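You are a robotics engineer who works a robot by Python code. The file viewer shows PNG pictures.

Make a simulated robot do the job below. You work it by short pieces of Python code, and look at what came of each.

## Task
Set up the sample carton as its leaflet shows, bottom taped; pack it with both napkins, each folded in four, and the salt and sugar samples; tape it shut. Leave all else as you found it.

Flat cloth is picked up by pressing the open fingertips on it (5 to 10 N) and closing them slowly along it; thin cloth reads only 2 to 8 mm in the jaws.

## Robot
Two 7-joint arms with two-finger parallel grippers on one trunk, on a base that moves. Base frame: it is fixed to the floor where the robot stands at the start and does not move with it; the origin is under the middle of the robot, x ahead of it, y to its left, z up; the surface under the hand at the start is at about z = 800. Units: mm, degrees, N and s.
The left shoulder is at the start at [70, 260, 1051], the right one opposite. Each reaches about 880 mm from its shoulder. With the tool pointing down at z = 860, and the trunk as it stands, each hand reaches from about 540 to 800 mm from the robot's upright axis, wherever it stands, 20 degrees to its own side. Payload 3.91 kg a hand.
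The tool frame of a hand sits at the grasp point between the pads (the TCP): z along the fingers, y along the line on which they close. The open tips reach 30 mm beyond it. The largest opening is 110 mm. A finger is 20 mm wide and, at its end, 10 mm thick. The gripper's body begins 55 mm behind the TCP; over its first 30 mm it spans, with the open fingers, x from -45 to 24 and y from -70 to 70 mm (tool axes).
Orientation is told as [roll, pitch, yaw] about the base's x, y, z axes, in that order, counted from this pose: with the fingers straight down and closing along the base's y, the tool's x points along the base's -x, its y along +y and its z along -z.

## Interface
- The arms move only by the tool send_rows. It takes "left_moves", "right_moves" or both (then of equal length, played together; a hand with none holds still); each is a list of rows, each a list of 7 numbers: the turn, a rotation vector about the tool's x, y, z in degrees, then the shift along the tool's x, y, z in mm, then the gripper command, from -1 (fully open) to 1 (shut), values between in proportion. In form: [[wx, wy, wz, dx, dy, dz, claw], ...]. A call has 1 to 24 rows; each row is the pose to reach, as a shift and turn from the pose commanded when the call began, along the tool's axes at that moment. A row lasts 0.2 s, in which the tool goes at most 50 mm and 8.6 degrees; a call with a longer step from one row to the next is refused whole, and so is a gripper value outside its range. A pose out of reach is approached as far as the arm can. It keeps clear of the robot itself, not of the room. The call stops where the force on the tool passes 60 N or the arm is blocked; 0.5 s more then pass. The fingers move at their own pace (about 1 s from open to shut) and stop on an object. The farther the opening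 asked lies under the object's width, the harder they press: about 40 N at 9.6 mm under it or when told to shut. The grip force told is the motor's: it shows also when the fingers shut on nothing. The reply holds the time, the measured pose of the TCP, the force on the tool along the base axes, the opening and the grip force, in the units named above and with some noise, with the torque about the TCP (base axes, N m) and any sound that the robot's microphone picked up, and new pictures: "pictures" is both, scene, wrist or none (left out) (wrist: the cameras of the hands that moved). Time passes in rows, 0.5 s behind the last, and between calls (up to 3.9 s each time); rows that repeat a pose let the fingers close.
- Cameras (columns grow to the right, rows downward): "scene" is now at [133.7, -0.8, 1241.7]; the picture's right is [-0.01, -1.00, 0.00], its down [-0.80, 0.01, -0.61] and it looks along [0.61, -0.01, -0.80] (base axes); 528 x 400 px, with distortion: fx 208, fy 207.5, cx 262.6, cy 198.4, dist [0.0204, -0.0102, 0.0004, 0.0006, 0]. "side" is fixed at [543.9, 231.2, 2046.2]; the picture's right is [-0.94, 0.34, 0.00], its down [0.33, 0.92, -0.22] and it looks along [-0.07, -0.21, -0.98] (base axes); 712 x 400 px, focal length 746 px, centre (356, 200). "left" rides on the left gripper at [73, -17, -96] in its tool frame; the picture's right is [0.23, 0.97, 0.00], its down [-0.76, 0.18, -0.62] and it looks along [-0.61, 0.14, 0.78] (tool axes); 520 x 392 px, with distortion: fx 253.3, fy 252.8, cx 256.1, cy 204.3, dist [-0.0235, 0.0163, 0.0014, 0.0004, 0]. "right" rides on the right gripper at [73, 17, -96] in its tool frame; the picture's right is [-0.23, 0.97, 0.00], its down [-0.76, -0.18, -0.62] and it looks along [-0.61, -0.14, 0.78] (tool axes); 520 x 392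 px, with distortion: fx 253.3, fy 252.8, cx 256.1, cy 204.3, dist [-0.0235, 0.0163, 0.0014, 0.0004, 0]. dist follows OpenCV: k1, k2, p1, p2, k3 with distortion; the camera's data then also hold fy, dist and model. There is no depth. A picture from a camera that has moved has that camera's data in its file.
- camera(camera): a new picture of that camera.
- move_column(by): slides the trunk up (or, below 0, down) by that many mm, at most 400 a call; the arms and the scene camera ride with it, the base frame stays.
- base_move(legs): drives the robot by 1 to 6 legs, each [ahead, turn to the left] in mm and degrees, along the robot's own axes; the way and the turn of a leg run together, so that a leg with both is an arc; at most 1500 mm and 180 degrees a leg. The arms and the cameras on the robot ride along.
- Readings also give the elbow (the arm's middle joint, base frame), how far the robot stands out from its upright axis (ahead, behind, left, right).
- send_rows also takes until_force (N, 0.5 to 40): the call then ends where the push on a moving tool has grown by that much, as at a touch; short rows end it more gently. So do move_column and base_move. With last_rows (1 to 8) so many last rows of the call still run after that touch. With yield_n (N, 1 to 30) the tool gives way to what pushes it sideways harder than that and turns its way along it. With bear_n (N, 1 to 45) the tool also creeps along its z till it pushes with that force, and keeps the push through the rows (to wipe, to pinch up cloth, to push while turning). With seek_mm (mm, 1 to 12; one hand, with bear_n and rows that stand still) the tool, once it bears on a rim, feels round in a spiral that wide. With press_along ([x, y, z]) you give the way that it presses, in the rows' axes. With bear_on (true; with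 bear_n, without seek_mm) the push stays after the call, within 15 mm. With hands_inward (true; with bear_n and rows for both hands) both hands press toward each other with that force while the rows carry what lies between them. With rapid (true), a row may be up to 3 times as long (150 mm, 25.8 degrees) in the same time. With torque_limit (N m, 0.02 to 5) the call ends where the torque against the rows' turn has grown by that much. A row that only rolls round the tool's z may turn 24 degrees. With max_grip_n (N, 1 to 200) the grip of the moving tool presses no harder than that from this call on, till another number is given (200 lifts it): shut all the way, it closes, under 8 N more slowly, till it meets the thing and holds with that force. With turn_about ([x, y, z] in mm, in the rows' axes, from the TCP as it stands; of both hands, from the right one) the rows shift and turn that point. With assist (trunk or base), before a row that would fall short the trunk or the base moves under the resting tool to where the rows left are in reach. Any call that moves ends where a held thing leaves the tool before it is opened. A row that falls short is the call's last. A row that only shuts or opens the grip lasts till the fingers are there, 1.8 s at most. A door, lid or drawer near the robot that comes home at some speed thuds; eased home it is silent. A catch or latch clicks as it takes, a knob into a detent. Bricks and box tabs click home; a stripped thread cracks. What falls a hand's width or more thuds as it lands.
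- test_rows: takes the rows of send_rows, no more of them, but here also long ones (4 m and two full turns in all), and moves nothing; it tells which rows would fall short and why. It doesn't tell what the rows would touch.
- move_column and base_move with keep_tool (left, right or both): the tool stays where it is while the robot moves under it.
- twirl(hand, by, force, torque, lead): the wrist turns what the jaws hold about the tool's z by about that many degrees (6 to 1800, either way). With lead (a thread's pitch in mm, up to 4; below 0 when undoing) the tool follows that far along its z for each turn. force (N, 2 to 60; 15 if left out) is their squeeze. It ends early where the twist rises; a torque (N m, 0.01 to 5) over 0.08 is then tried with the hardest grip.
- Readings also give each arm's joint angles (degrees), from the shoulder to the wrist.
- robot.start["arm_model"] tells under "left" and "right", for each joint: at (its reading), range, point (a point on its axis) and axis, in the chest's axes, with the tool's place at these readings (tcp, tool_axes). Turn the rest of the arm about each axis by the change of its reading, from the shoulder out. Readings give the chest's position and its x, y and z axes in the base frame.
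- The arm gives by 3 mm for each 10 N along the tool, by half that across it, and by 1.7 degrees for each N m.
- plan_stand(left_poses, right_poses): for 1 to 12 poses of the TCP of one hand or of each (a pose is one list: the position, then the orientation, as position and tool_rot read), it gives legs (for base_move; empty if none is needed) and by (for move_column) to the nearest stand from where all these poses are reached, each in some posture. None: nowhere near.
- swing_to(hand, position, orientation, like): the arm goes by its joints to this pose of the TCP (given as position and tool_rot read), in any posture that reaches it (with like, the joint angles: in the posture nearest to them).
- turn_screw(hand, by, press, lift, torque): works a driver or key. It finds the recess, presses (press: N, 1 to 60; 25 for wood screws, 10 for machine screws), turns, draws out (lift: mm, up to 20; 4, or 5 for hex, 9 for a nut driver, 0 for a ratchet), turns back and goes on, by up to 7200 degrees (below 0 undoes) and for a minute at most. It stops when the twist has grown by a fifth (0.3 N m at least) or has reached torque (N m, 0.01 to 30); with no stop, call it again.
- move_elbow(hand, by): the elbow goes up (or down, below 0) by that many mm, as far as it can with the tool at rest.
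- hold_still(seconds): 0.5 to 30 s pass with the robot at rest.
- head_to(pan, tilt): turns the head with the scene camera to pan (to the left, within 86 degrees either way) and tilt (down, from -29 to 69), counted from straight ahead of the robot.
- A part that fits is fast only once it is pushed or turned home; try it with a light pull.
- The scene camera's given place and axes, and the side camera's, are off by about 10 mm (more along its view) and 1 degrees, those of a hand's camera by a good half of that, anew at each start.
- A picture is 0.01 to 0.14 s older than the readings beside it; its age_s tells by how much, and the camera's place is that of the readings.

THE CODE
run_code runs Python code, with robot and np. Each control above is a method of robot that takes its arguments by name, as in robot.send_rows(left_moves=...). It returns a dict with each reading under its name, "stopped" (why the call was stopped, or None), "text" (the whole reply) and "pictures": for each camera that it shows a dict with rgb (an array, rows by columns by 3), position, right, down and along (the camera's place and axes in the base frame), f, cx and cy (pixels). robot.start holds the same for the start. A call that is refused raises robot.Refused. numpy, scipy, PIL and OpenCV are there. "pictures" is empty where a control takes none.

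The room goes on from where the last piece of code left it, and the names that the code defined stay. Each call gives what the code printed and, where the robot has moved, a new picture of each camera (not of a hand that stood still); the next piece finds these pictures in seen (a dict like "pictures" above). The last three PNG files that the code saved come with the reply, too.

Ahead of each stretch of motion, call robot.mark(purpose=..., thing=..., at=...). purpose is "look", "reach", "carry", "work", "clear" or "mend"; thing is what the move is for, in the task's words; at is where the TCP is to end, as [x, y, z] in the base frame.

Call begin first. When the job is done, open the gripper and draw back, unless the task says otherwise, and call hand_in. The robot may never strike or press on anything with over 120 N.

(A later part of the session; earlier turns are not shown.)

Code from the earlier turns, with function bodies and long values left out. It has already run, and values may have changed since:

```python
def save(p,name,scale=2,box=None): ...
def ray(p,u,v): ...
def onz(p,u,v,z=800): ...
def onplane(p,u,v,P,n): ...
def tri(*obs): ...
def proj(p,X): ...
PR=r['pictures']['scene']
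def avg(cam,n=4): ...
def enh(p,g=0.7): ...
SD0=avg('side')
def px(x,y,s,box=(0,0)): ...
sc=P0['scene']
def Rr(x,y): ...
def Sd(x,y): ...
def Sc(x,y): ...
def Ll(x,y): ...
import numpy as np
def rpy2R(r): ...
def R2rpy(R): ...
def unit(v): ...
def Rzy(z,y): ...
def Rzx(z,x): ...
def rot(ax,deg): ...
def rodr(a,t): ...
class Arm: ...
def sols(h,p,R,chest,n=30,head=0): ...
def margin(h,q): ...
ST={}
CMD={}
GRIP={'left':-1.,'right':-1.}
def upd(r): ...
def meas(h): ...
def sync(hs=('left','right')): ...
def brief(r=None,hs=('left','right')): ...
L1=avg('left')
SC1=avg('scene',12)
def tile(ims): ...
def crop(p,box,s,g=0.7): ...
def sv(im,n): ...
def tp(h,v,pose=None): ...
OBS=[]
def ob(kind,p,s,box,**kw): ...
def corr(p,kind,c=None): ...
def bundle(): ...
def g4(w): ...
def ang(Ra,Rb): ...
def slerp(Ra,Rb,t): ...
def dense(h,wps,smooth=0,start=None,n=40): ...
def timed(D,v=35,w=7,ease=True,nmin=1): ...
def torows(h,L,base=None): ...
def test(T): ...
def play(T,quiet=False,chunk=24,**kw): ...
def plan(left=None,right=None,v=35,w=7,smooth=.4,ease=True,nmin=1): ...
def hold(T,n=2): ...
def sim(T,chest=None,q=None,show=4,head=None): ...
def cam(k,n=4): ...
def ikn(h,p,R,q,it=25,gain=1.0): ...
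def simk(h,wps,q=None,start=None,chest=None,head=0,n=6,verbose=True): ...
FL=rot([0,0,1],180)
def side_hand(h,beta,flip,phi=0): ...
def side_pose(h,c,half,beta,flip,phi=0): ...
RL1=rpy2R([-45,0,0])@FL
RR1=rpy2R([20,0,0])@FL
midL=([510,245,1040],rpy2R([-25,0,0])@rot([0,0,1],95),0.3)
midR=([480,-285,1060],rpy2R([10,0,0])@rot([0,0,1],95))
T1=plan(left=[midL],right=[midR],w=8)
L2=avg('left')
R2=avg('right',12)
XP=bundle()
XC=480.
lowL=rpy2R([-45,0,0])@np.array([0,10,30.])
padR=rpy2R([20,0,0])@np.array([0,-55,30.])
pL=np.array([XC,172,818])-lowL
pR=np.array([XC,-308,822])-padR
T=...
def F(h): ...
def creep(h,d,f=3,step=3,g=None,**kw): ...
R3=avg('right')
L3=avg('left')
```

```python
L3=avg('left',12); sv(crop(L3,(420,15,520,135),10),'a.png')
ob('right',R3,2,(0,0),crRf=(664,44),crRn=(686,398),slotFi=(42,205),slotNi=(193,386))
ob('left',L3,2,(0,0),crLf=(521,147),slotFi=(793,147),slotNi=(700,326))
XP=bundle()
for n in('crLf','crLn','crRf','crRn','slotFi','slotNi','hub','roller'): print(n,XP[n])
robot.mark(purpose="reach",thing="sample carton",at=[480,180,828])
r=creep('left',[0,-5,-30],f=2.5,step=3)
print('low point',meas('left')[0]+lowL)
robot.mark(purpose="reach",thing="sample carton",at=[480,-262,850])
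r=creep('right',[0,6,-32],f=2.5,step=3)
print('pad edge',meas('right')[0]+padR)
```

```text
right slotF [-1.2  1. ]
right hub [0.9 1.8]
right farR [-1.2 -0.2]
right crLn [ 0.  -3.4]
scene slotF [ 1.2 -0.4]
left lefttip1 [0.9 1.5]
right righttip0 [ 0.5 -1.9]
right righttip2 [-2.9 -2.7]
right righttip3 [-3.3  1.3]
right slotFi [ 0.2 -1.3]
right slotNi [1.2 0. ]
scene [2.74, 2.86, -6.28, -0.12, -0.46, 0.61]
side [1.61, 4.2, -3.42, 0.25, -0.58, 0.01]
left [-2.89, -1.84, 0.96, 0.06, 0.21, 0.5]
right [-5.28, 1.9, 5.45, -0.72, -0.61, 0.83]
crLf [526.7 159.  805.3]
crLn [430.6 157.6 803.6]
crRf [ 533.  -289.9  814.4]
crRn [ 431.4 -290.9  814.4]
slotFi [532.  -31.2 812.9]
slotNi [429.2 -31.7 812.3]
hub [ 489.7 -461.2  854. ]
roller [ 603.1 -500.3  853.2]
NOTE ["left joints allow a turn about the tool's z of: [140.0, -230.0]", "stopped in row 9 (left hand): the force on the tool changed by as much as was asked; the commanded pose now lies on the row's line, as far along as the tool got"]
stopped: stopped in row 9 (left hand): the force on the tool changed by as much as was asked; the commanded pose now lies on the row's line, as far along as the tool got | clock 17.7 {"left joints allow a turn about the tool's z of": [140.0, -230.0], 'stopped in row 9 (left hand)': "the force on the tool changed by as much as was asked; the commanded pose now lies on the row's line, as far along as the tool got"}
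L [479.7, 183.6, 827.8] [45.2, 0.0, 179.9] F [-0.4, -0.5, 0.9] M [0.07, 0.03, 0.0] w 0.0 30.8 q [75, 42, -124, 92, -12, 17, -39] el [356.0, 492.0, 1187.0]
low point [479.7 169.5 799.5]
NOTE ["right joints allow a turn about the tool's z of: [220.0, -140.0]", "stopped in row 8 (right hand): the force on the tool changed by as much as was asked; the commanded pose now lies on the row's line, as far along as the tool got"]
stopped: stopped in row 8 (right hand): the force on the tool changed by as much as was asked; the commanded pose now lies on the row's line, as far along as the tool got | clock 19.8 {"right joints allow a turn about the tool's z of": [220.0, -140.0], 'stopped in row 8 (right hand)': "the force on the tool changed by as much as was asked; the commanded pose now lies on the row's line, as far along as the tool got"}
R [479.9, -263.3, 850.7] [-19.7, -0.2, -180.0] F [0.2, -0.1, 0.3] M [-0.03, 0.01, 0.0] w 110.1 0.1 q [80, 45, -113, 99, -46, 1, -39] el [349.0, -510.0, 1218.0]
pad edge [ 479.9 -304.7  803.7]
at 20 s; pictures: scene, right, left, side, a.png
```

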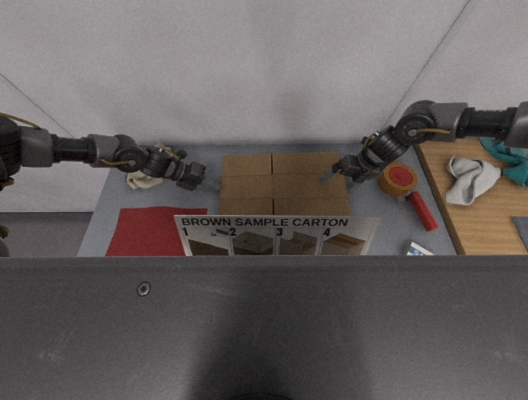

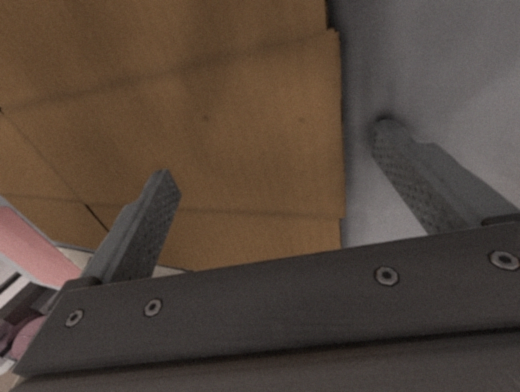

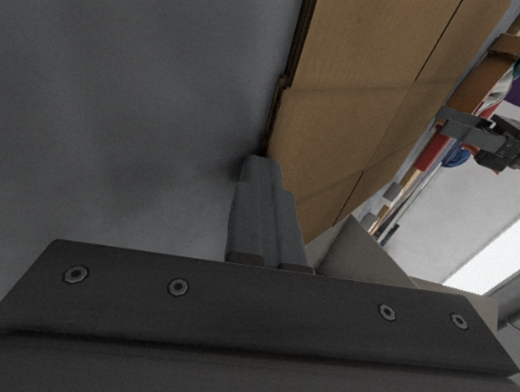

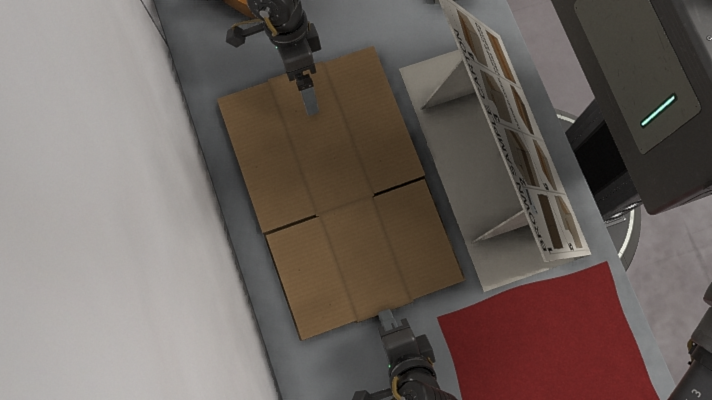

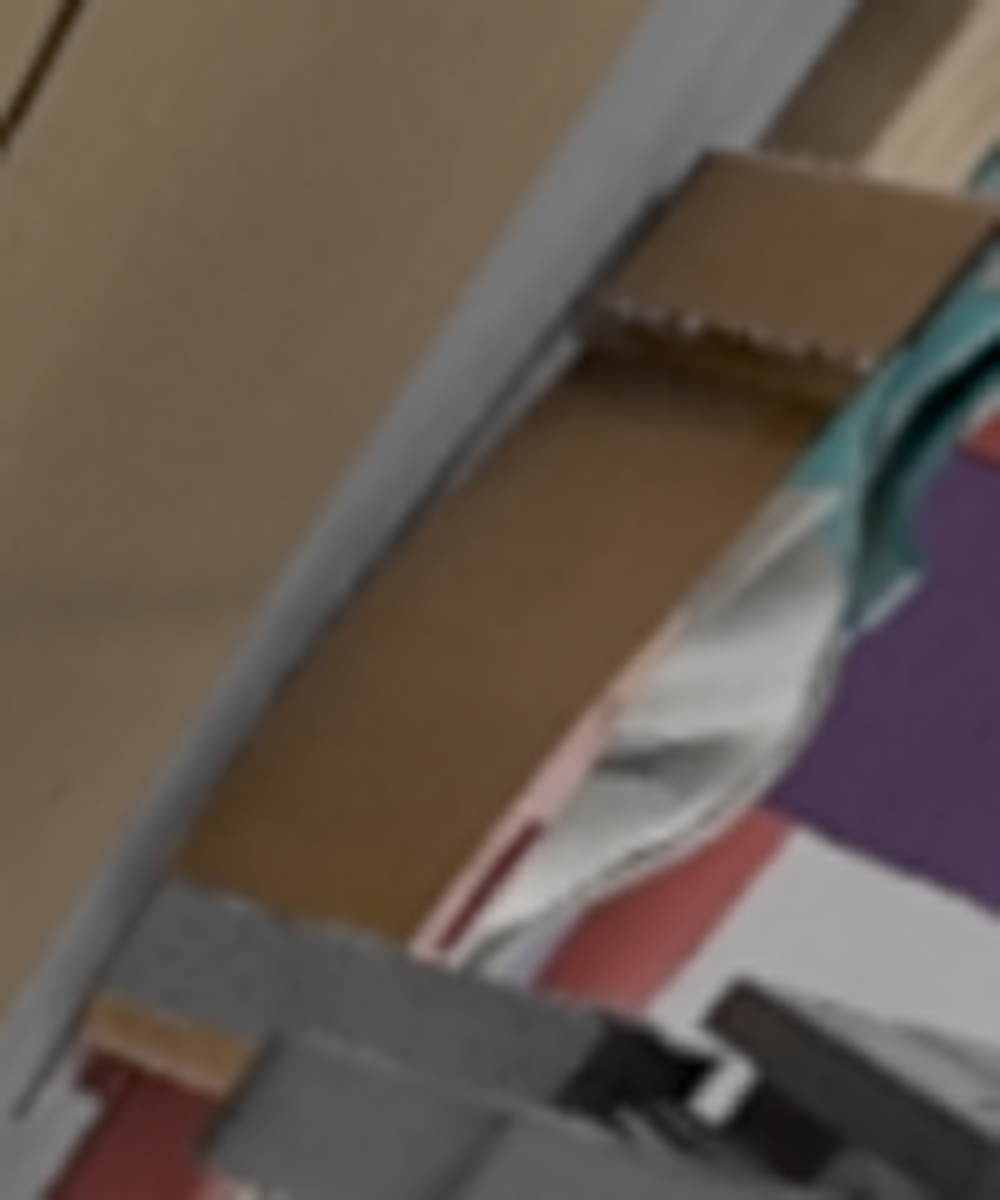

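```python
_play=play
def brief(r=None,hs=('left','right')):
    if r is not None: print('stopped:',r.get('stopped'),'| clock',r.get('clock'))
    for h in hs:
        print(h[0].upper(),ST[h+'_position'],ST[h+'_tool_rot'],'F',ST[h+'_wrist_force'],'M',ST[h+'_moment'],'w',ST[h+'_gripper_width'],ST[h+'_finger_force'],'q',np.round(ST[h+'_joint angles']).astype(int).tolist())
CMD['right']=(CMD['right'][0],RR1) if False else CMD['right']
robot.mark(purpose="work",thing="sample carton",at=[480,-240,854])
p,R=CMD['right']
T={'right':[(p+np.array([0,2.0*(i+1),min(1.5*(i+1),1.5)+0.12*i]),R,-1) for i in range(12)]}
r=play(T,until_force=6); brief(None,['left'])
print('pad edge',meas('right')[0]+padR)
save(enh(avg('right')),'a.png',2);save(enh(avg('left')),'b.png',2)
```

```text
NOTE ["right joints allow a turn about the tool's z of: [220.0, -140.0]", "stopped in row 12 (right hand): the force on the tool changed by as much as was asked; the commanded pose now lies on the row's line, as far along as the tool got"]
stopped: stopped in row 12 (right hand): the force on the tool changed by as much as was asked; the commanded pose now lies on the row's line, as far along as the tool got | clock 23.1
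R [479.2, -242.8, 853.0] [-19.6, -0.3, -180.0] F [0.3, -0.3, -0.3] M [0.0, 0.05, 0.0] w 110.1 0.1 q [80, 43, -112, 100, -47, -1, -36]
L [480.6, 185.5, 828.2] [45.2, 0.1, 179.9] F [0.6, 0.5, 0.7] M [0.05, 0.04, 0.0] w 0.0 31.1 q [75, 42, -124, 92, -12, 18, -39]
pad edge [ 479.2 -284.2  806. ]
at 23 s; pictures: scene, right, side, a.png, b.png
```

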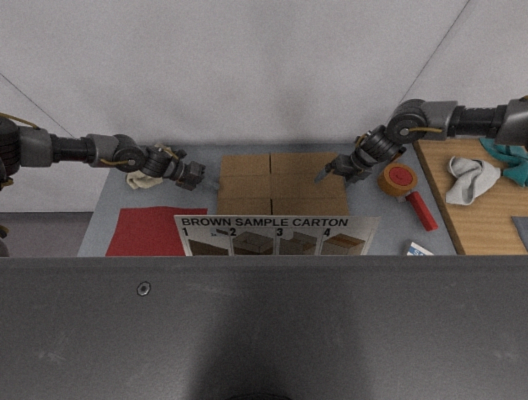

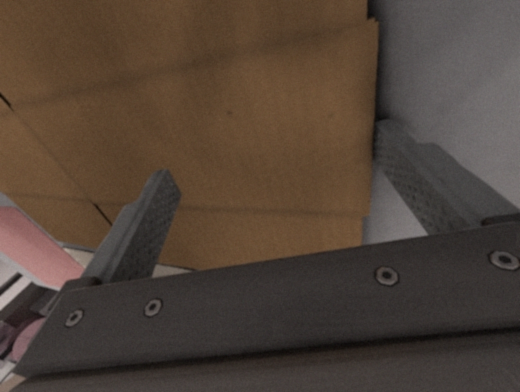

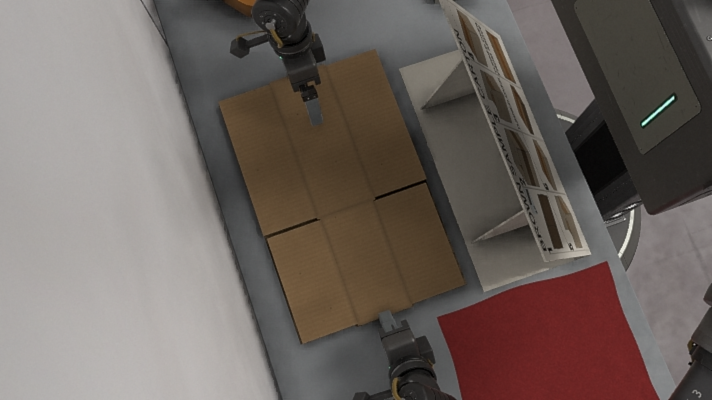

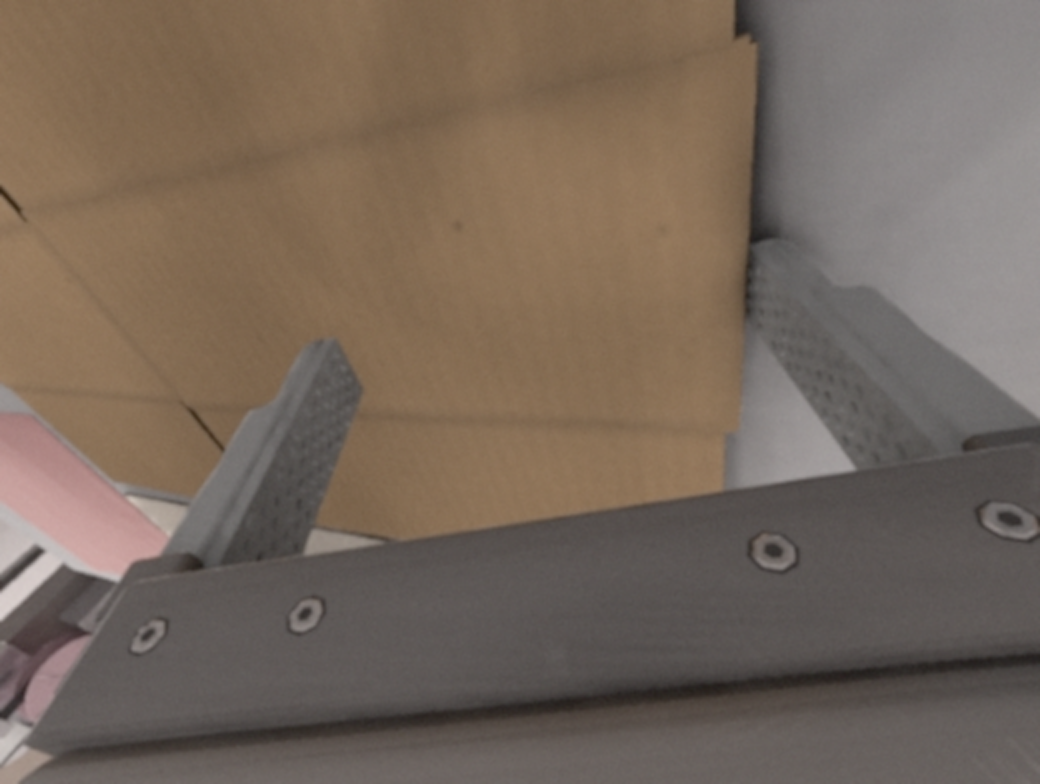

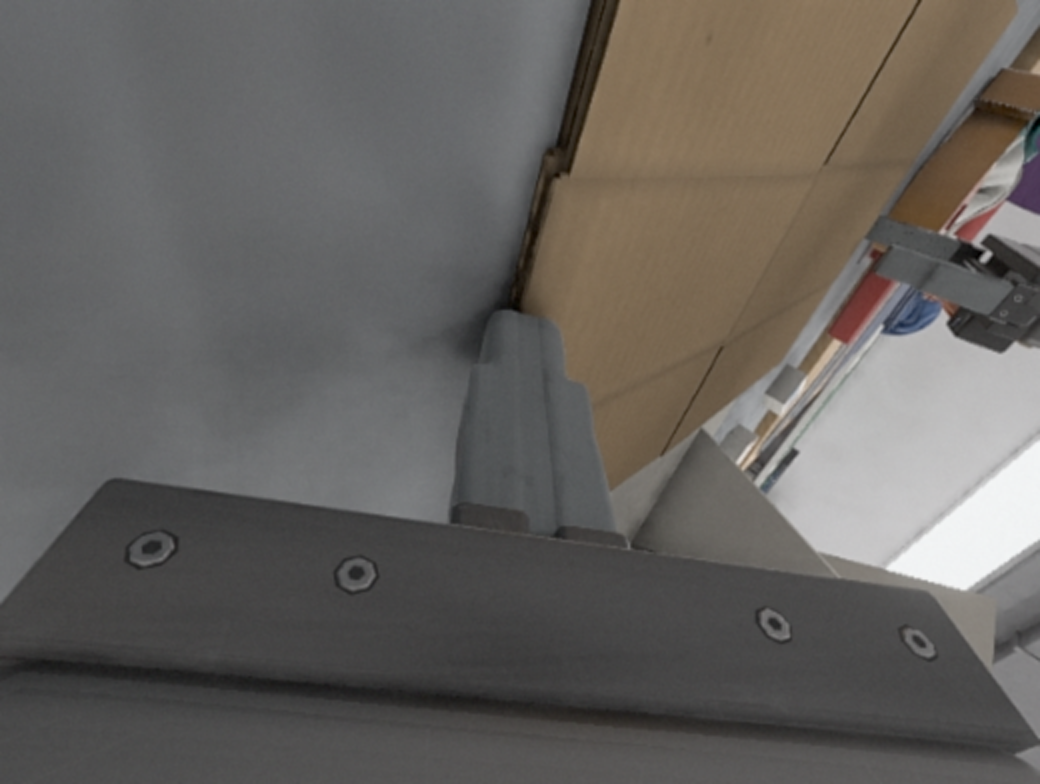

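```python
sync(['left'])
pC0,RC0=CMD['right'][0].copy(),CMD['right'][1].copy()
Wb,Lb=189.,258.; th0=2.5
def arcR(th,pre=2.0):
    return pC0+np.array([0,Wb*(np.cos(np.radians(th0))-np.cos(np.radians(th)))+pre,Wb*(np.sin(np.radians(th))-np.sin(np.radians(th0)))])
robot.mark(purpose="work",thing="sample carton",at=[float(x) for x in arcR(25)])
T={'right':[(arcR(t,pr),RC0,-1) for t,pr in[(2.8,1.5),(3.5,2.5),(5,2.5),(7,2.5),(10,2.5),(13,2.5),(16,2.5),(19,2.5),(22,2.5),(24,2.5),(24,2.5),(24,2.5)]]}
r=play(T); brief(None,['left'])
```

```text
NOTE ['left_mean force: [0.07, 11.94, 2.15]', 'right_mean force: [-0.03, -14.03, 1.52]', "right joints allow a turn about the tool's z of: [200.0, -150.0]"]
stopped: None | clock 25.5
R [478.6, -230.0, 921.8] [-18.1, -0.4, 179.8] F [-0.1, -13.8, 1.4] M [-0.71, 0.1, 0.04] w 110.1 0.6 q [87, 44, -108, 108, -55, 0, -28]
L [480.8, 190.3, 828.5] [44.5, 0.0, -179.9] F [-0.3, 11.9, 2.4] M [0.3, -0.01, 0.13] w 0.0 30.4 q [76, 42, -124, 92, -13, 17, -39]
at 26 s; pictures: scene, right, left, side
```

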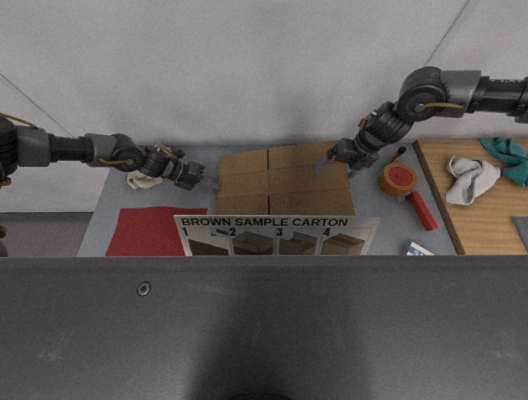

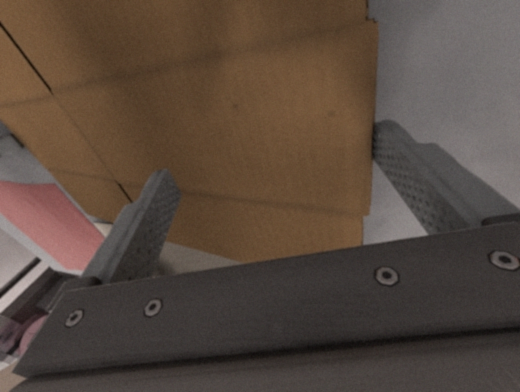

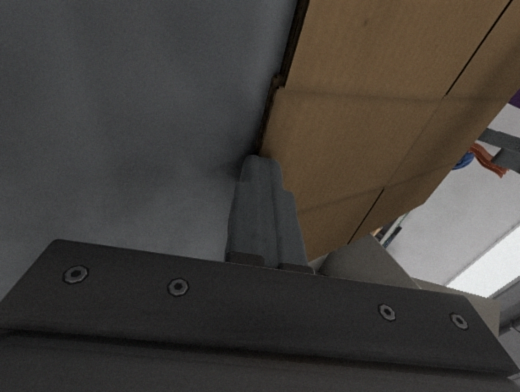

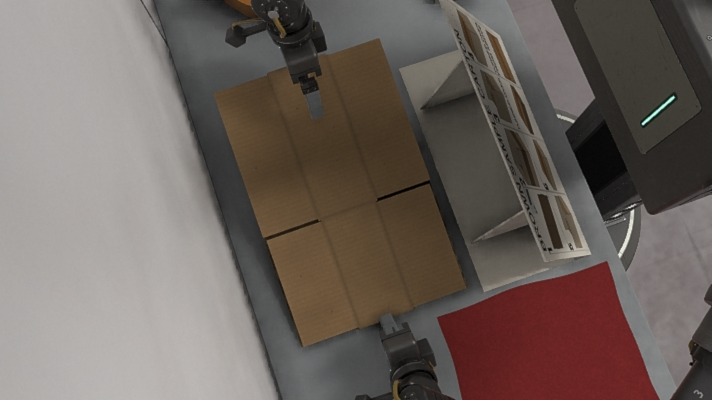

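```python
R4=cam('right');L4=cam('left');SD4=cam('side');SC4=cam('scene')
print(tri((R4,51,92),(L4,445,96)),tri((R4,118,180),(L4,384,189)),tri((SD4,378,201),(L4,384,189)))
print('C',tri((R4,374,19),(SD4,268,74)),'A',onz(L4,283,88,806))
sv(tile([crop(L4,(240,0,520,280),3),crop(SC4,(200,125,380,225),5)]),'a.png')
```

```text
(array([530.8, -14.3, 842.4]), [0.2, 0.2]) (array([431.2, -14.4, 841.4]), [1.6, 1.6]) (array([429.6, -13.4, 842.6]), [0.8, 0.8])
C (array([ 530.9, -271.3,  882.1]), [0.3, 0.3]) A [526.9 167.7 806. ]
at 26 s; pictures: a.png
```

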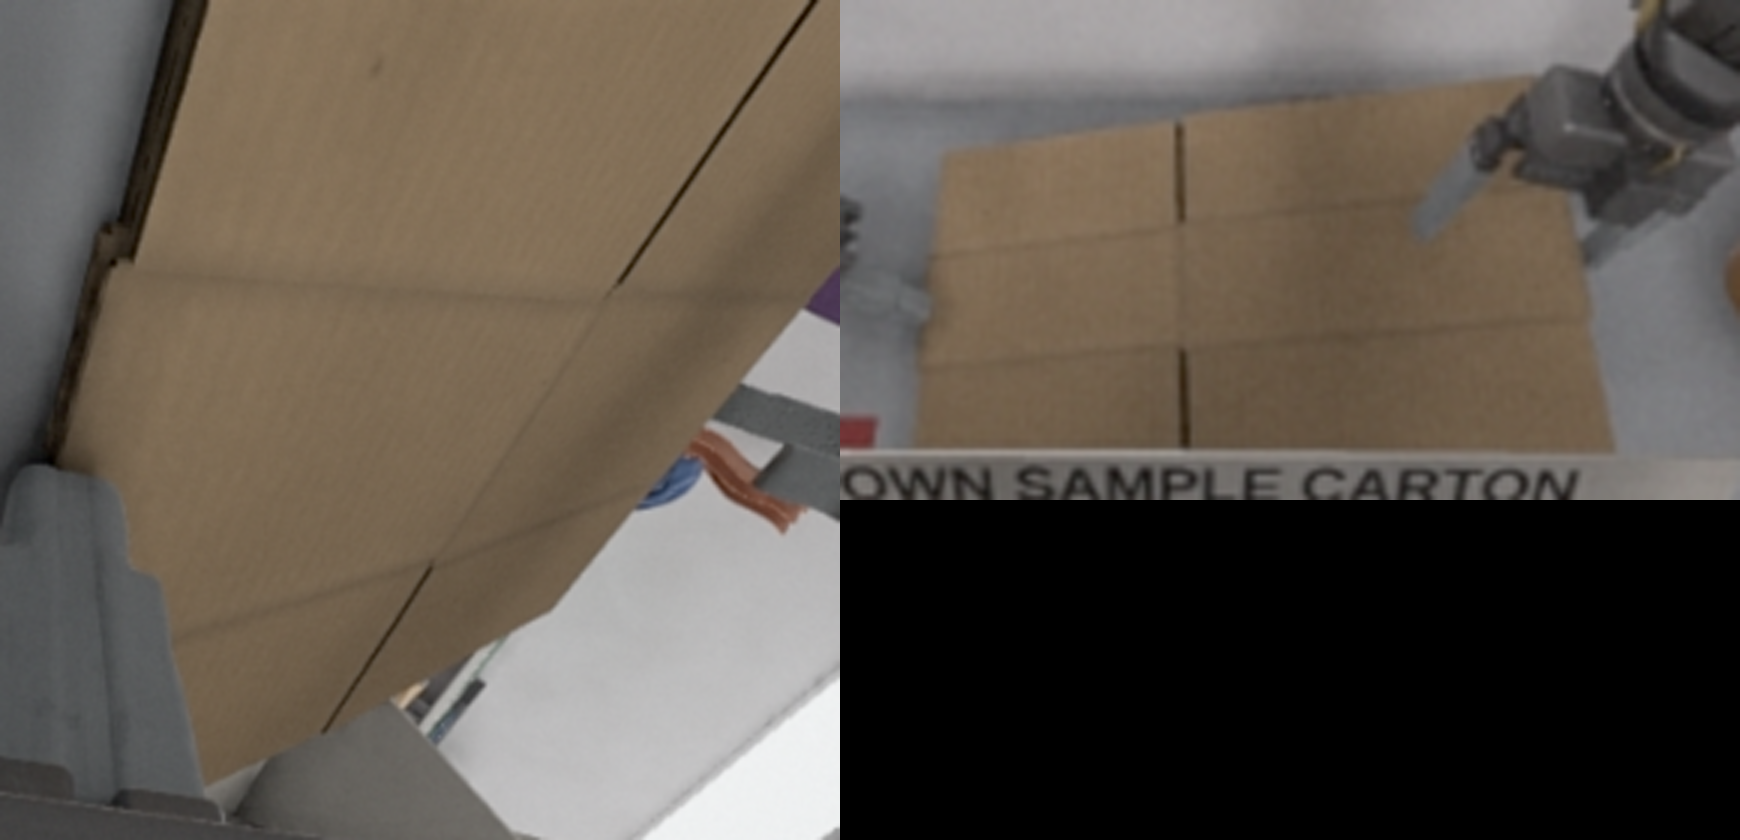

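```python
cC=np.array([0,55,24.]); A0=np.array([XC,164,803.])
def polar(pose):
    c=tp('right',cC,pose)-A0; return np.hypot(c[1],c[2]),np.degrees(np.arctan2(c[2],-c[1]))
print(polar((pC0,RC0)),polar(CMD['right']),polar(meas('right')))
def Cpose(D,phi,tilt):
    R=rpy2R([tilt,0,0])@FL; c=A0+np.array([0,-D*np.cos(np.radians(phi)),D*np.sin(np.radians(phi))]); return c-R@cC,R
D1,ph1=polar(CMD['right'])
T={'right':[(*Cpose(D1-10*t,ph1+(15.5-ph1)*t,19.6-8.6*t),-1) for t in np.linspace(0,1,9)[1:]]}
robot.mark(purpose="work",thing="sample carton",at=[float(x) for x in T['right'][-1][0]])
r=play(hold(T,2)); brief(None,['left']); print(polar(CMD['right']),polar(meas('right')))
```

```text
(np.float64(450.6510334061506), np.float64(1.1368776781448817)) (np.float64(438.8129219506303), np.float64(10.181883107720102)) (np.float64(445.8578238715235), np.float64(10.193050357376324))
NOTE ['left_mean force: [0.49, 19.93, 4.77]', 'right_mean force: [0.04, -24.09, 5.22]', "right joints allow a turn about the tool's z of: [190.0, -160.0]"]
stopped: None | clock 27.6
R [479.8, -210.0, 953.5] [-8.5, 0.0, -180.0] F [-0.1, -23.8, 5.1] M [-1.11, -0.02, 0.03] w 110.1 0.6 q [93, 36, -108, 110, -65, -1, -16]
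L [481.0, 193.5, 829.6] [44.1, 0.1, -179.8] F [0.6, 20.3, 4.8] M [0.42, 0.03, -0.06] w 0.0 31.0 q [76, 42, -124, 93, -13, 17, -40]
(np.float64(428.8129219506303), np.float64(15.500000000000016)) (np.float64(441.10118189813693), np.float64(15.60178703880272))
at 28 s; pictures: scene, right, left, side
```

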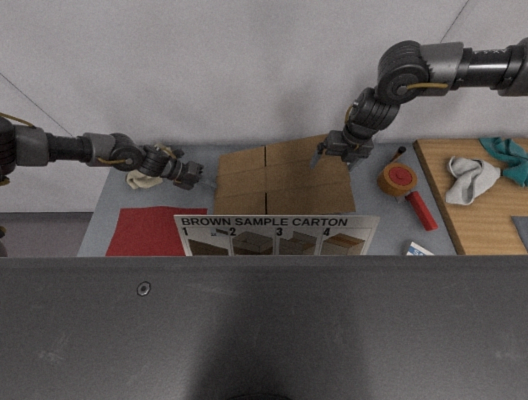

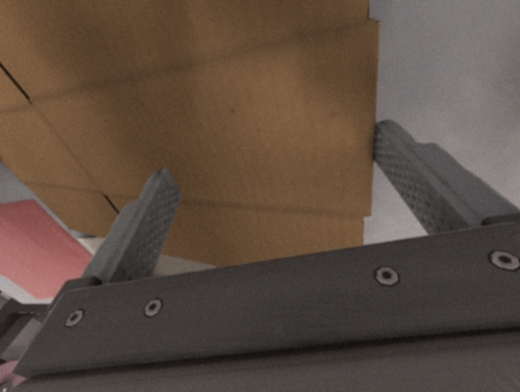

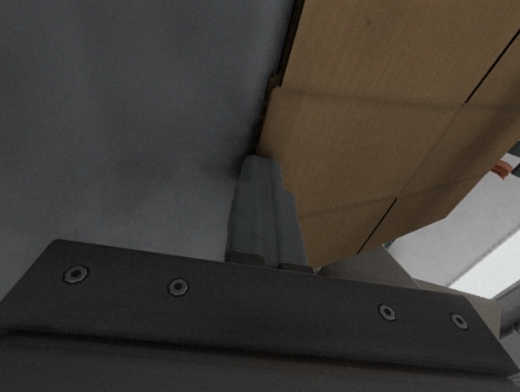

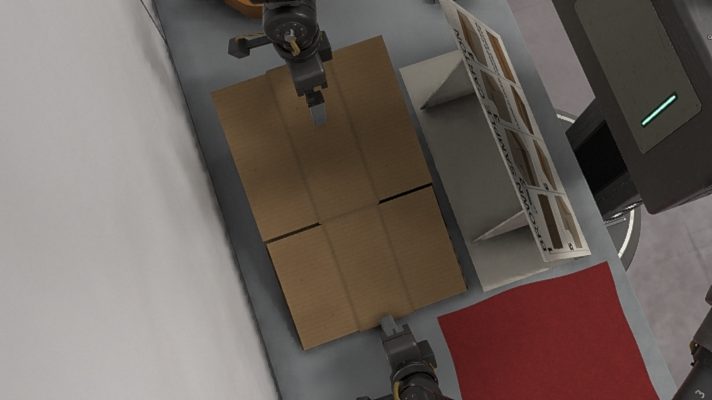

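```python
R5=cam('right',8);L5=cam('left',8);SD5=cam('side',8);SC5=cam('scene',8)
sv(tile([crop(L5,(250,50,520,270),4),crop(R5,(0,40,150,240),4)]),'a.png')
sv(tile([crop(L4,(250,50,520,270),4),crop(R4,(0,40,150,240),4)]),'b.png')
```

```text
at 28 s; pictures: a.png, b.png
```

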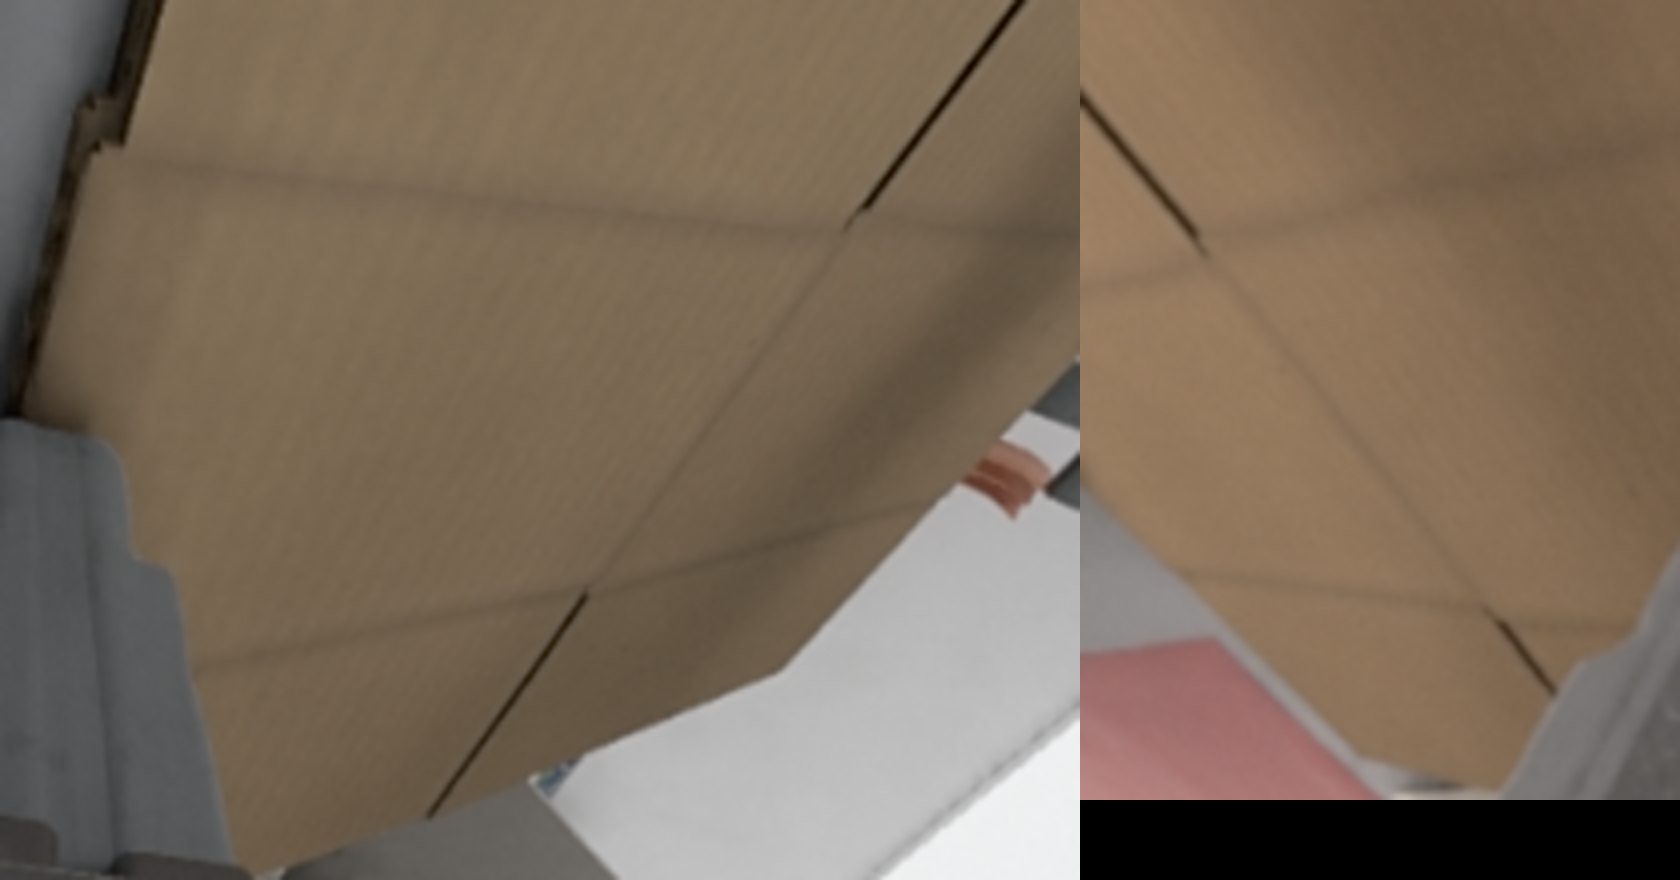

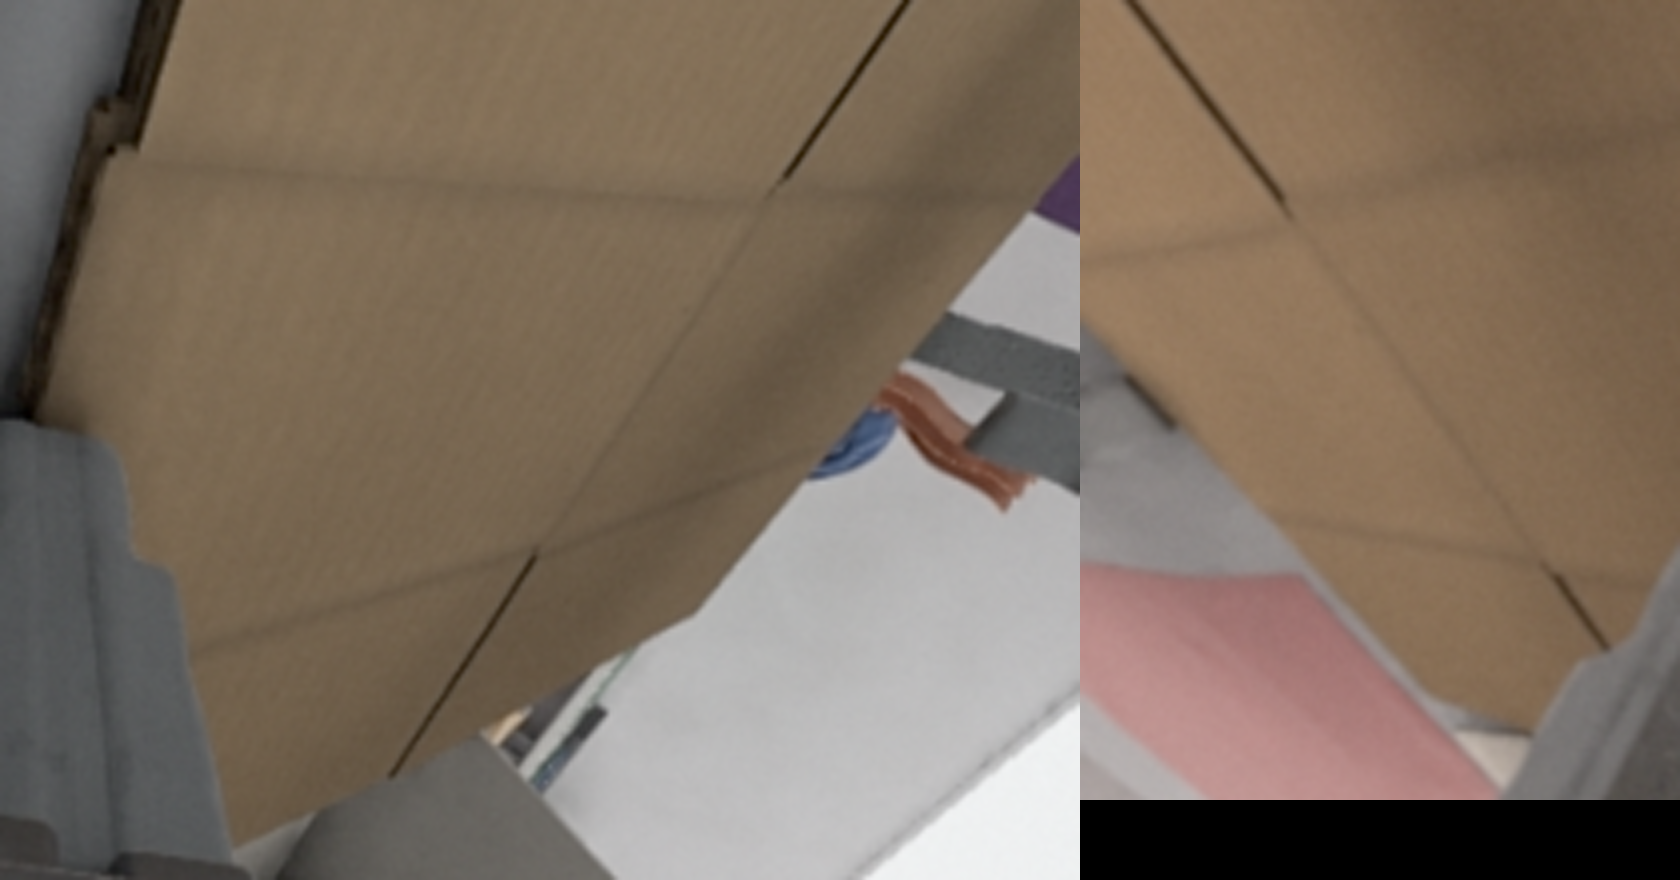

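```python
def bow(L,A,D,C):
    f=lambda xy,X:onplane(L,*px(*xy,4,(250,50)),[X,0,0],[1,0,0])
    a=f(A,527);d=f(D,532);c=C
    u=unit((c-a)[1:]); print(a,d,c,'off',np.cross(u,(d-a)[1:]))
print(tri((L5,*px(866,208,4,(250,50))),(R5,*px(1198-1080,236,4,(0,40)))), tri((L4,*px(785,180,4,(250,50))),(R4,*px(1284-1080,202,4,(0,40)))))
print(onplane(R5,375,19,[532,0,0],[1,0,0]),onplane(R4,374,19,[532,0,0],[1,0,0]))
print(onplane(L5,*px(122,147,4,(250,50)),[527,0,0],[1,0,0]),onplane(L4,*px(137,152,4,(250,50)),[527,0,0],[1,0,0]))
```

```text
(array([533.1,  -6.6, 858.7]), [0.1, 0.1]) (array([532. , -15.2, 842.2]), [0.1, 0.1])
[ 532.  -258.3  916.6] [ 532.  -271.1  888. ]
[527.  170.  804.2] [527.  167.  805.9]
at 28 s; pictures: none, as the robot has not moved
```

```python
D1,ph1=polar(CMD['right'])
T={'right':[(*Cpose(D1-11*t,ph1+(17-ph1)*t,11),-1) for t in np.linspace(0,1,7)[1:]]}
robot.mark(purpose="work",thing="sample carton",at=[float(x) for x in T['right'][-1][0]])
r=play(hold(T,2)); brief(None,['left']); print(polar(CMD['right']),polar(meas('right')))
```

```text
NOTE ['left_mean force: [0.47, 30.21, 6.2]', 'right_mean force: [-0.28, -36.32, 9.2]', "right joints allow a turn about the tool's z of: [190.0, -160.0]"]
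OFF right 15.9 3.9
stopped: None | clock 29.3
R [479.3, -201.8, 961.6] [-7.1, 0.0, 179.7] F [-0.3, -36.2, 9.3] M [-1.78, 0.03, 0.12] w 110.1 1.0 q [94, 33, -109, 111, -66, -1, -14]
L [481.0, 197.8, 830.0] [43.4, 0.1, -179.7] F [0.4, 30.0, 6.4] M [0.61, 0.04, 0.0] w 0.0 30.9 q [76, 42, -125, 92, -13, 17, -40]
(np.float64(417.8129219506303), np.float64(17.000000000000004)) (np.float64(436.5918480517306), np.float64(17.04650625157392))
at 29 s; pictures: scene, right, left, side
```

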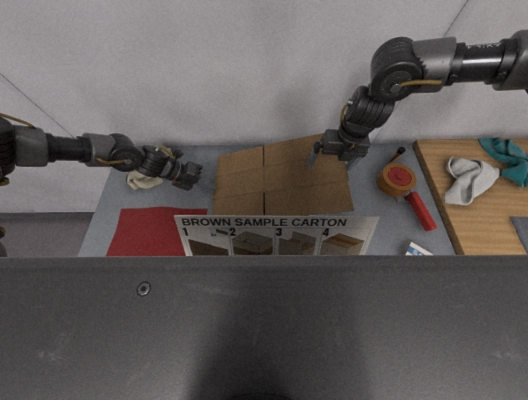

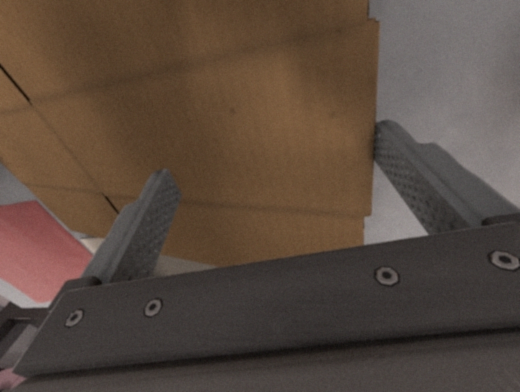

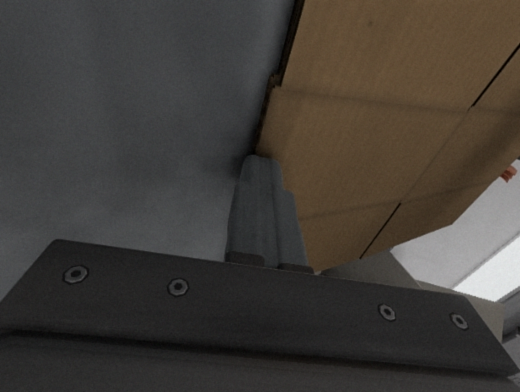

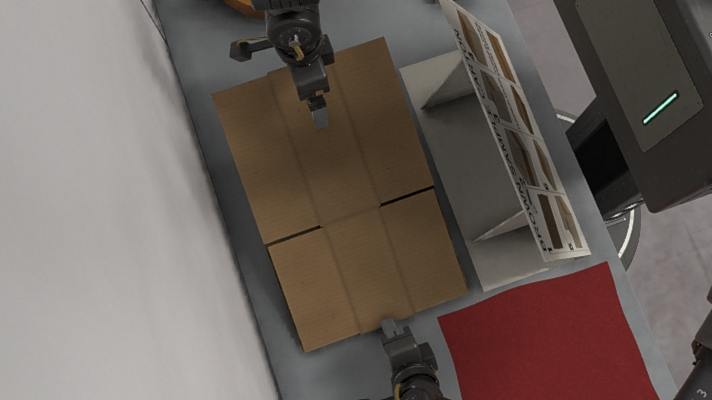

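```python
R6=cam('right',8);L6=cam('left',8);SD6=cam('side',8);SC6=cam('scene',8)
sv(tile([crop(L6,(250,50,520,270),4),crop(R6,(0,40,150,240),4)]),'a.png')
sv(tile([crop(SC6,(200,125,380,225),6)]),'b.png')
sv(tile([crop(SD6,(200,20,480,370),4)]),'c.png')
```

```text
at 29 s; pictures: a.png, b.png, c.png
```

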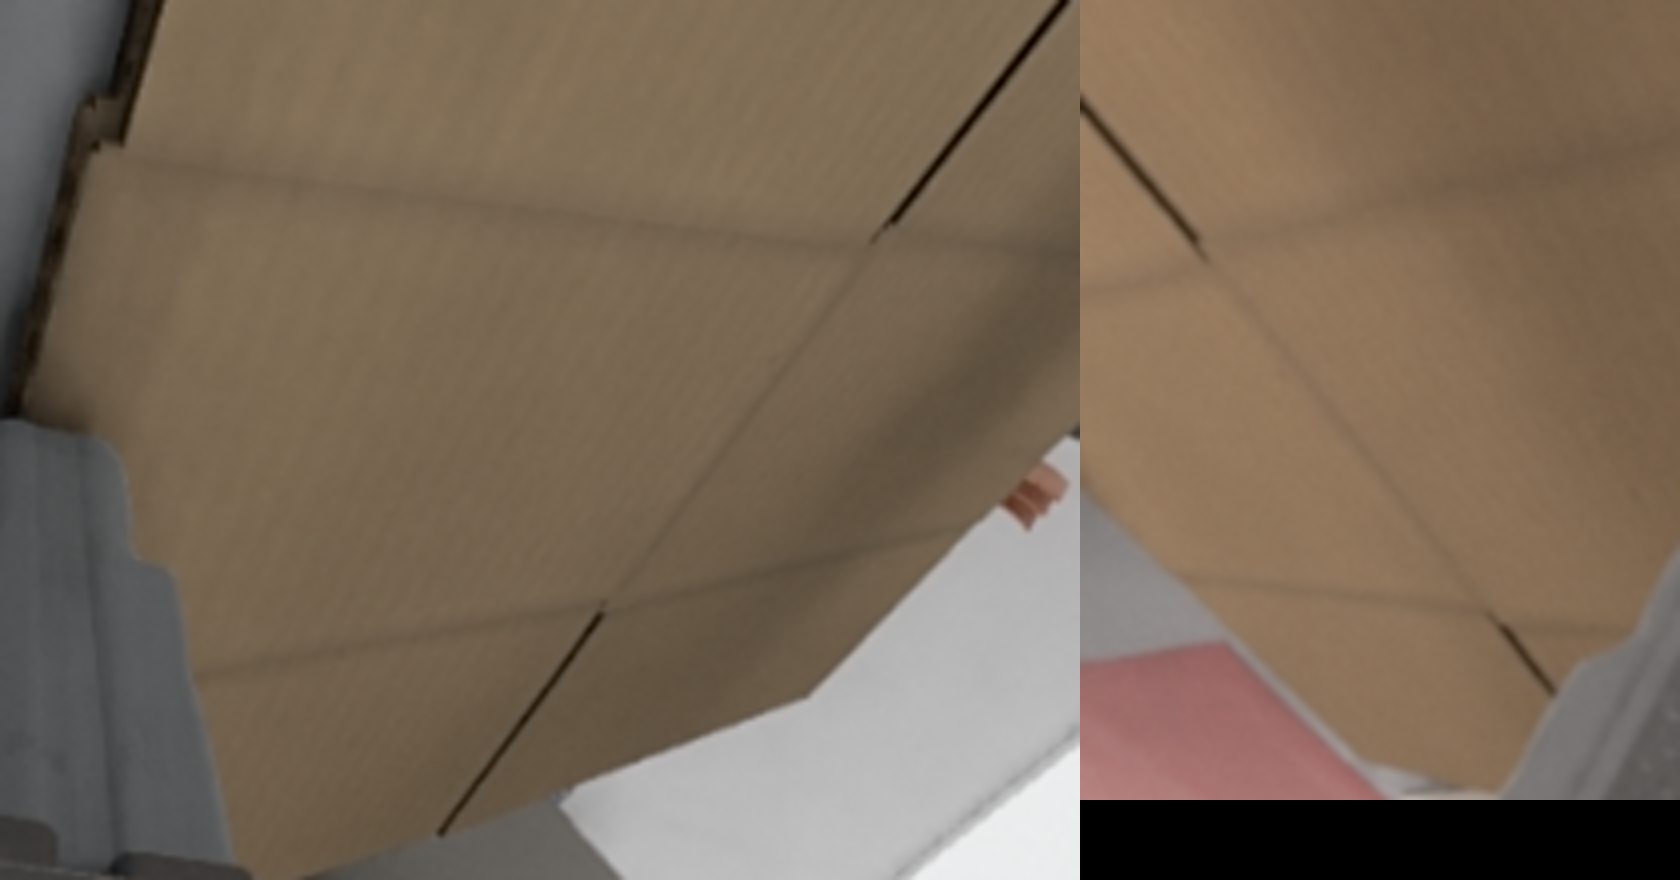

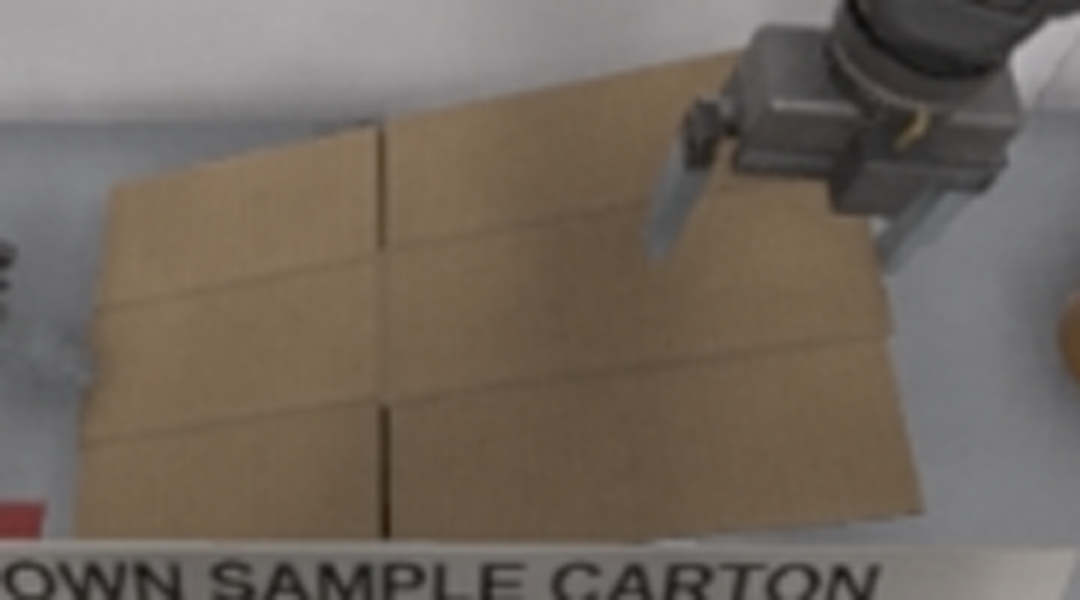

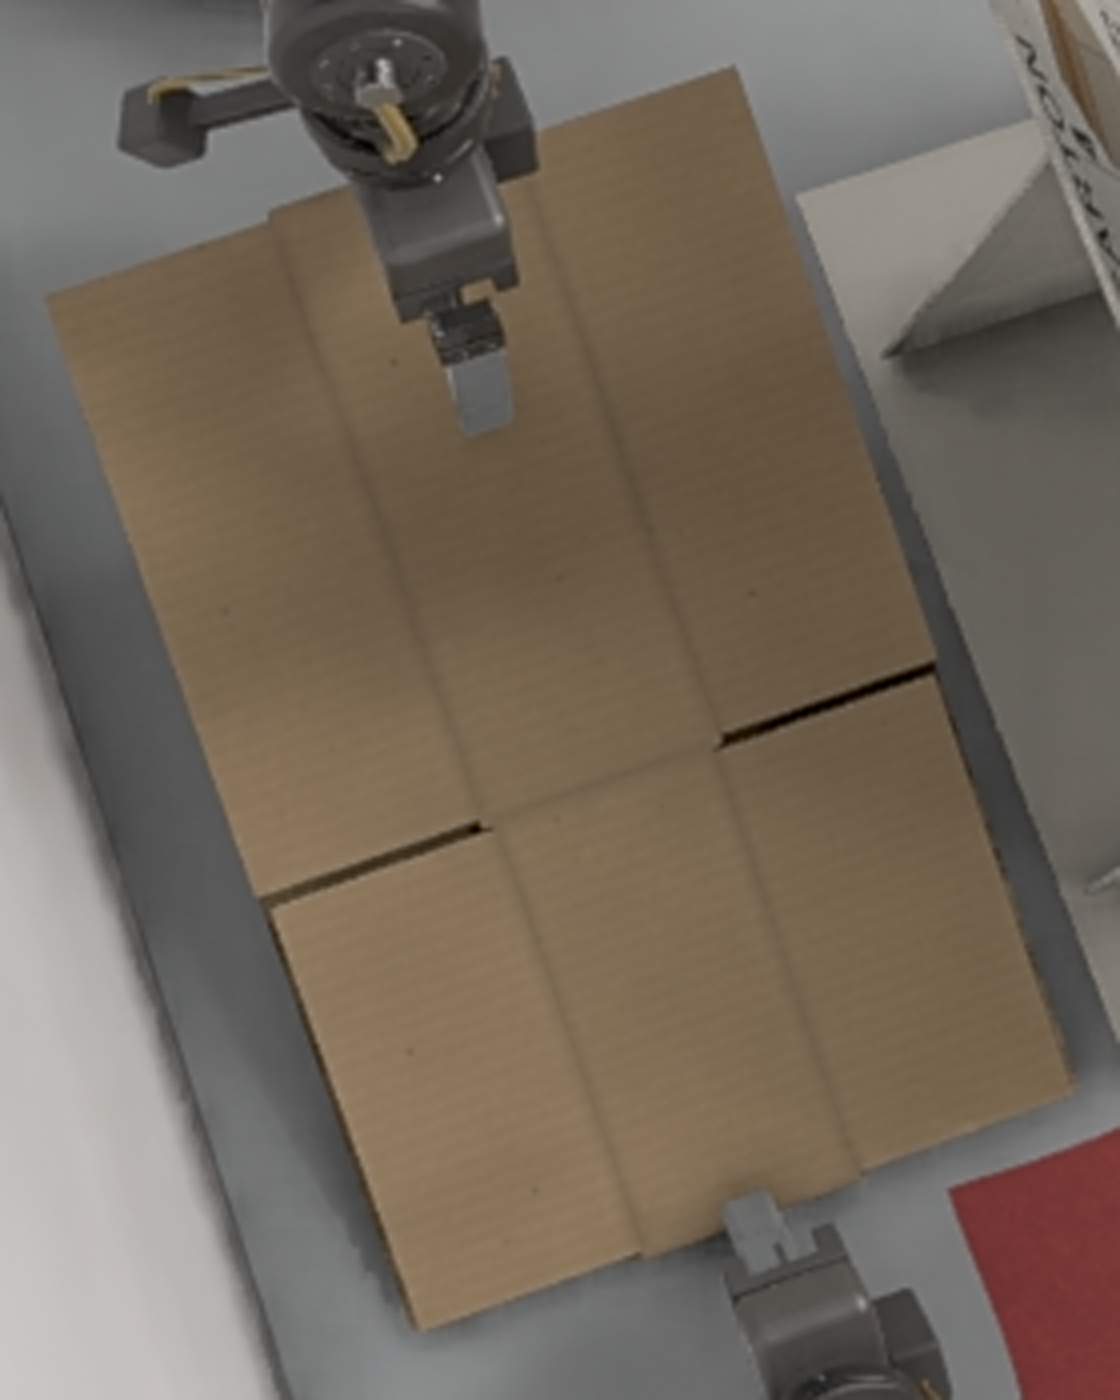

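```python
c=corr(R2,'right'); print('table far edge',onz(c,*px(1303,100,3)),onz(c,*px(1303,400,3)))
c=corr(SC1,'scene'); print(onz(c,*px(600,437,3)),onz(c,*px(1100,431,3)))
c=corr(L1,'left'); print(onz(c,*px(0,188,3)),onz(c,*px(700,345,3)))
c=corr(SD0,'side'); print(onz(c,220,225),onz(c,279,399),onz(c,156,0))
RLv=rot([1,0,0],-12)@rpy2R([0,0,-90]); print(RLv.round(2).tolist())
q=simk('left',[([500,150,930],rot([1,0,0],-30)@rpy2R([0,0,-135])),([372,-40,900],RLv),([372,-45,835],RLv),([392,-45,835],RLv)])
```

```text
table far edge [ 680.6 -268.5  800. ] [ 680.2 -389.6  800. ]
[678.  257.4 800. ] [ 677.4 -412.7  800. ]
[ 683.6 -184.3  800. ] [683.7 260.6 800. ]
[692.7 -73.9 800. ] [688.4 232.5 800. ] [ 677.8 -514.8  800. ]
[[-0.0, 1.0, 0.0], [0.98, 0.0, -0.21], [-0.21, -0.0, -0.98]]
  l 1 err 0 marg 31 [77, 39, -95, 102, -53, 2, 15] el [ 373.  474. 1212.] j5 [ 497.  282. 1162.] j6 [ 500.  245. 1095.]
  l 2 err 0 marg 22 [84, -1, -110, 108, -61, -15, 105] el [ 444.  226. 1234.] j5 [ 392.   10. 1160.] j6 [ 372.   -0. 1086.]
  l 3 err 0 marg 22 [73, 0, -109, 99, -61, -21, 95] el [ 428.  228. 1165.] j5 [ 400.    7. 1092.] j6 [ 372.   -5. 1021.]
  l 4 err 0 marg 23 [73, 0, -108, 95, -61, -19, 91] el [ 428.  231. 1166.] j5 [ 417.    9. 1093.] j6 [ 392.   -5. 1021.]
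at 29 s; pictures: none, as the robot has not moved
```

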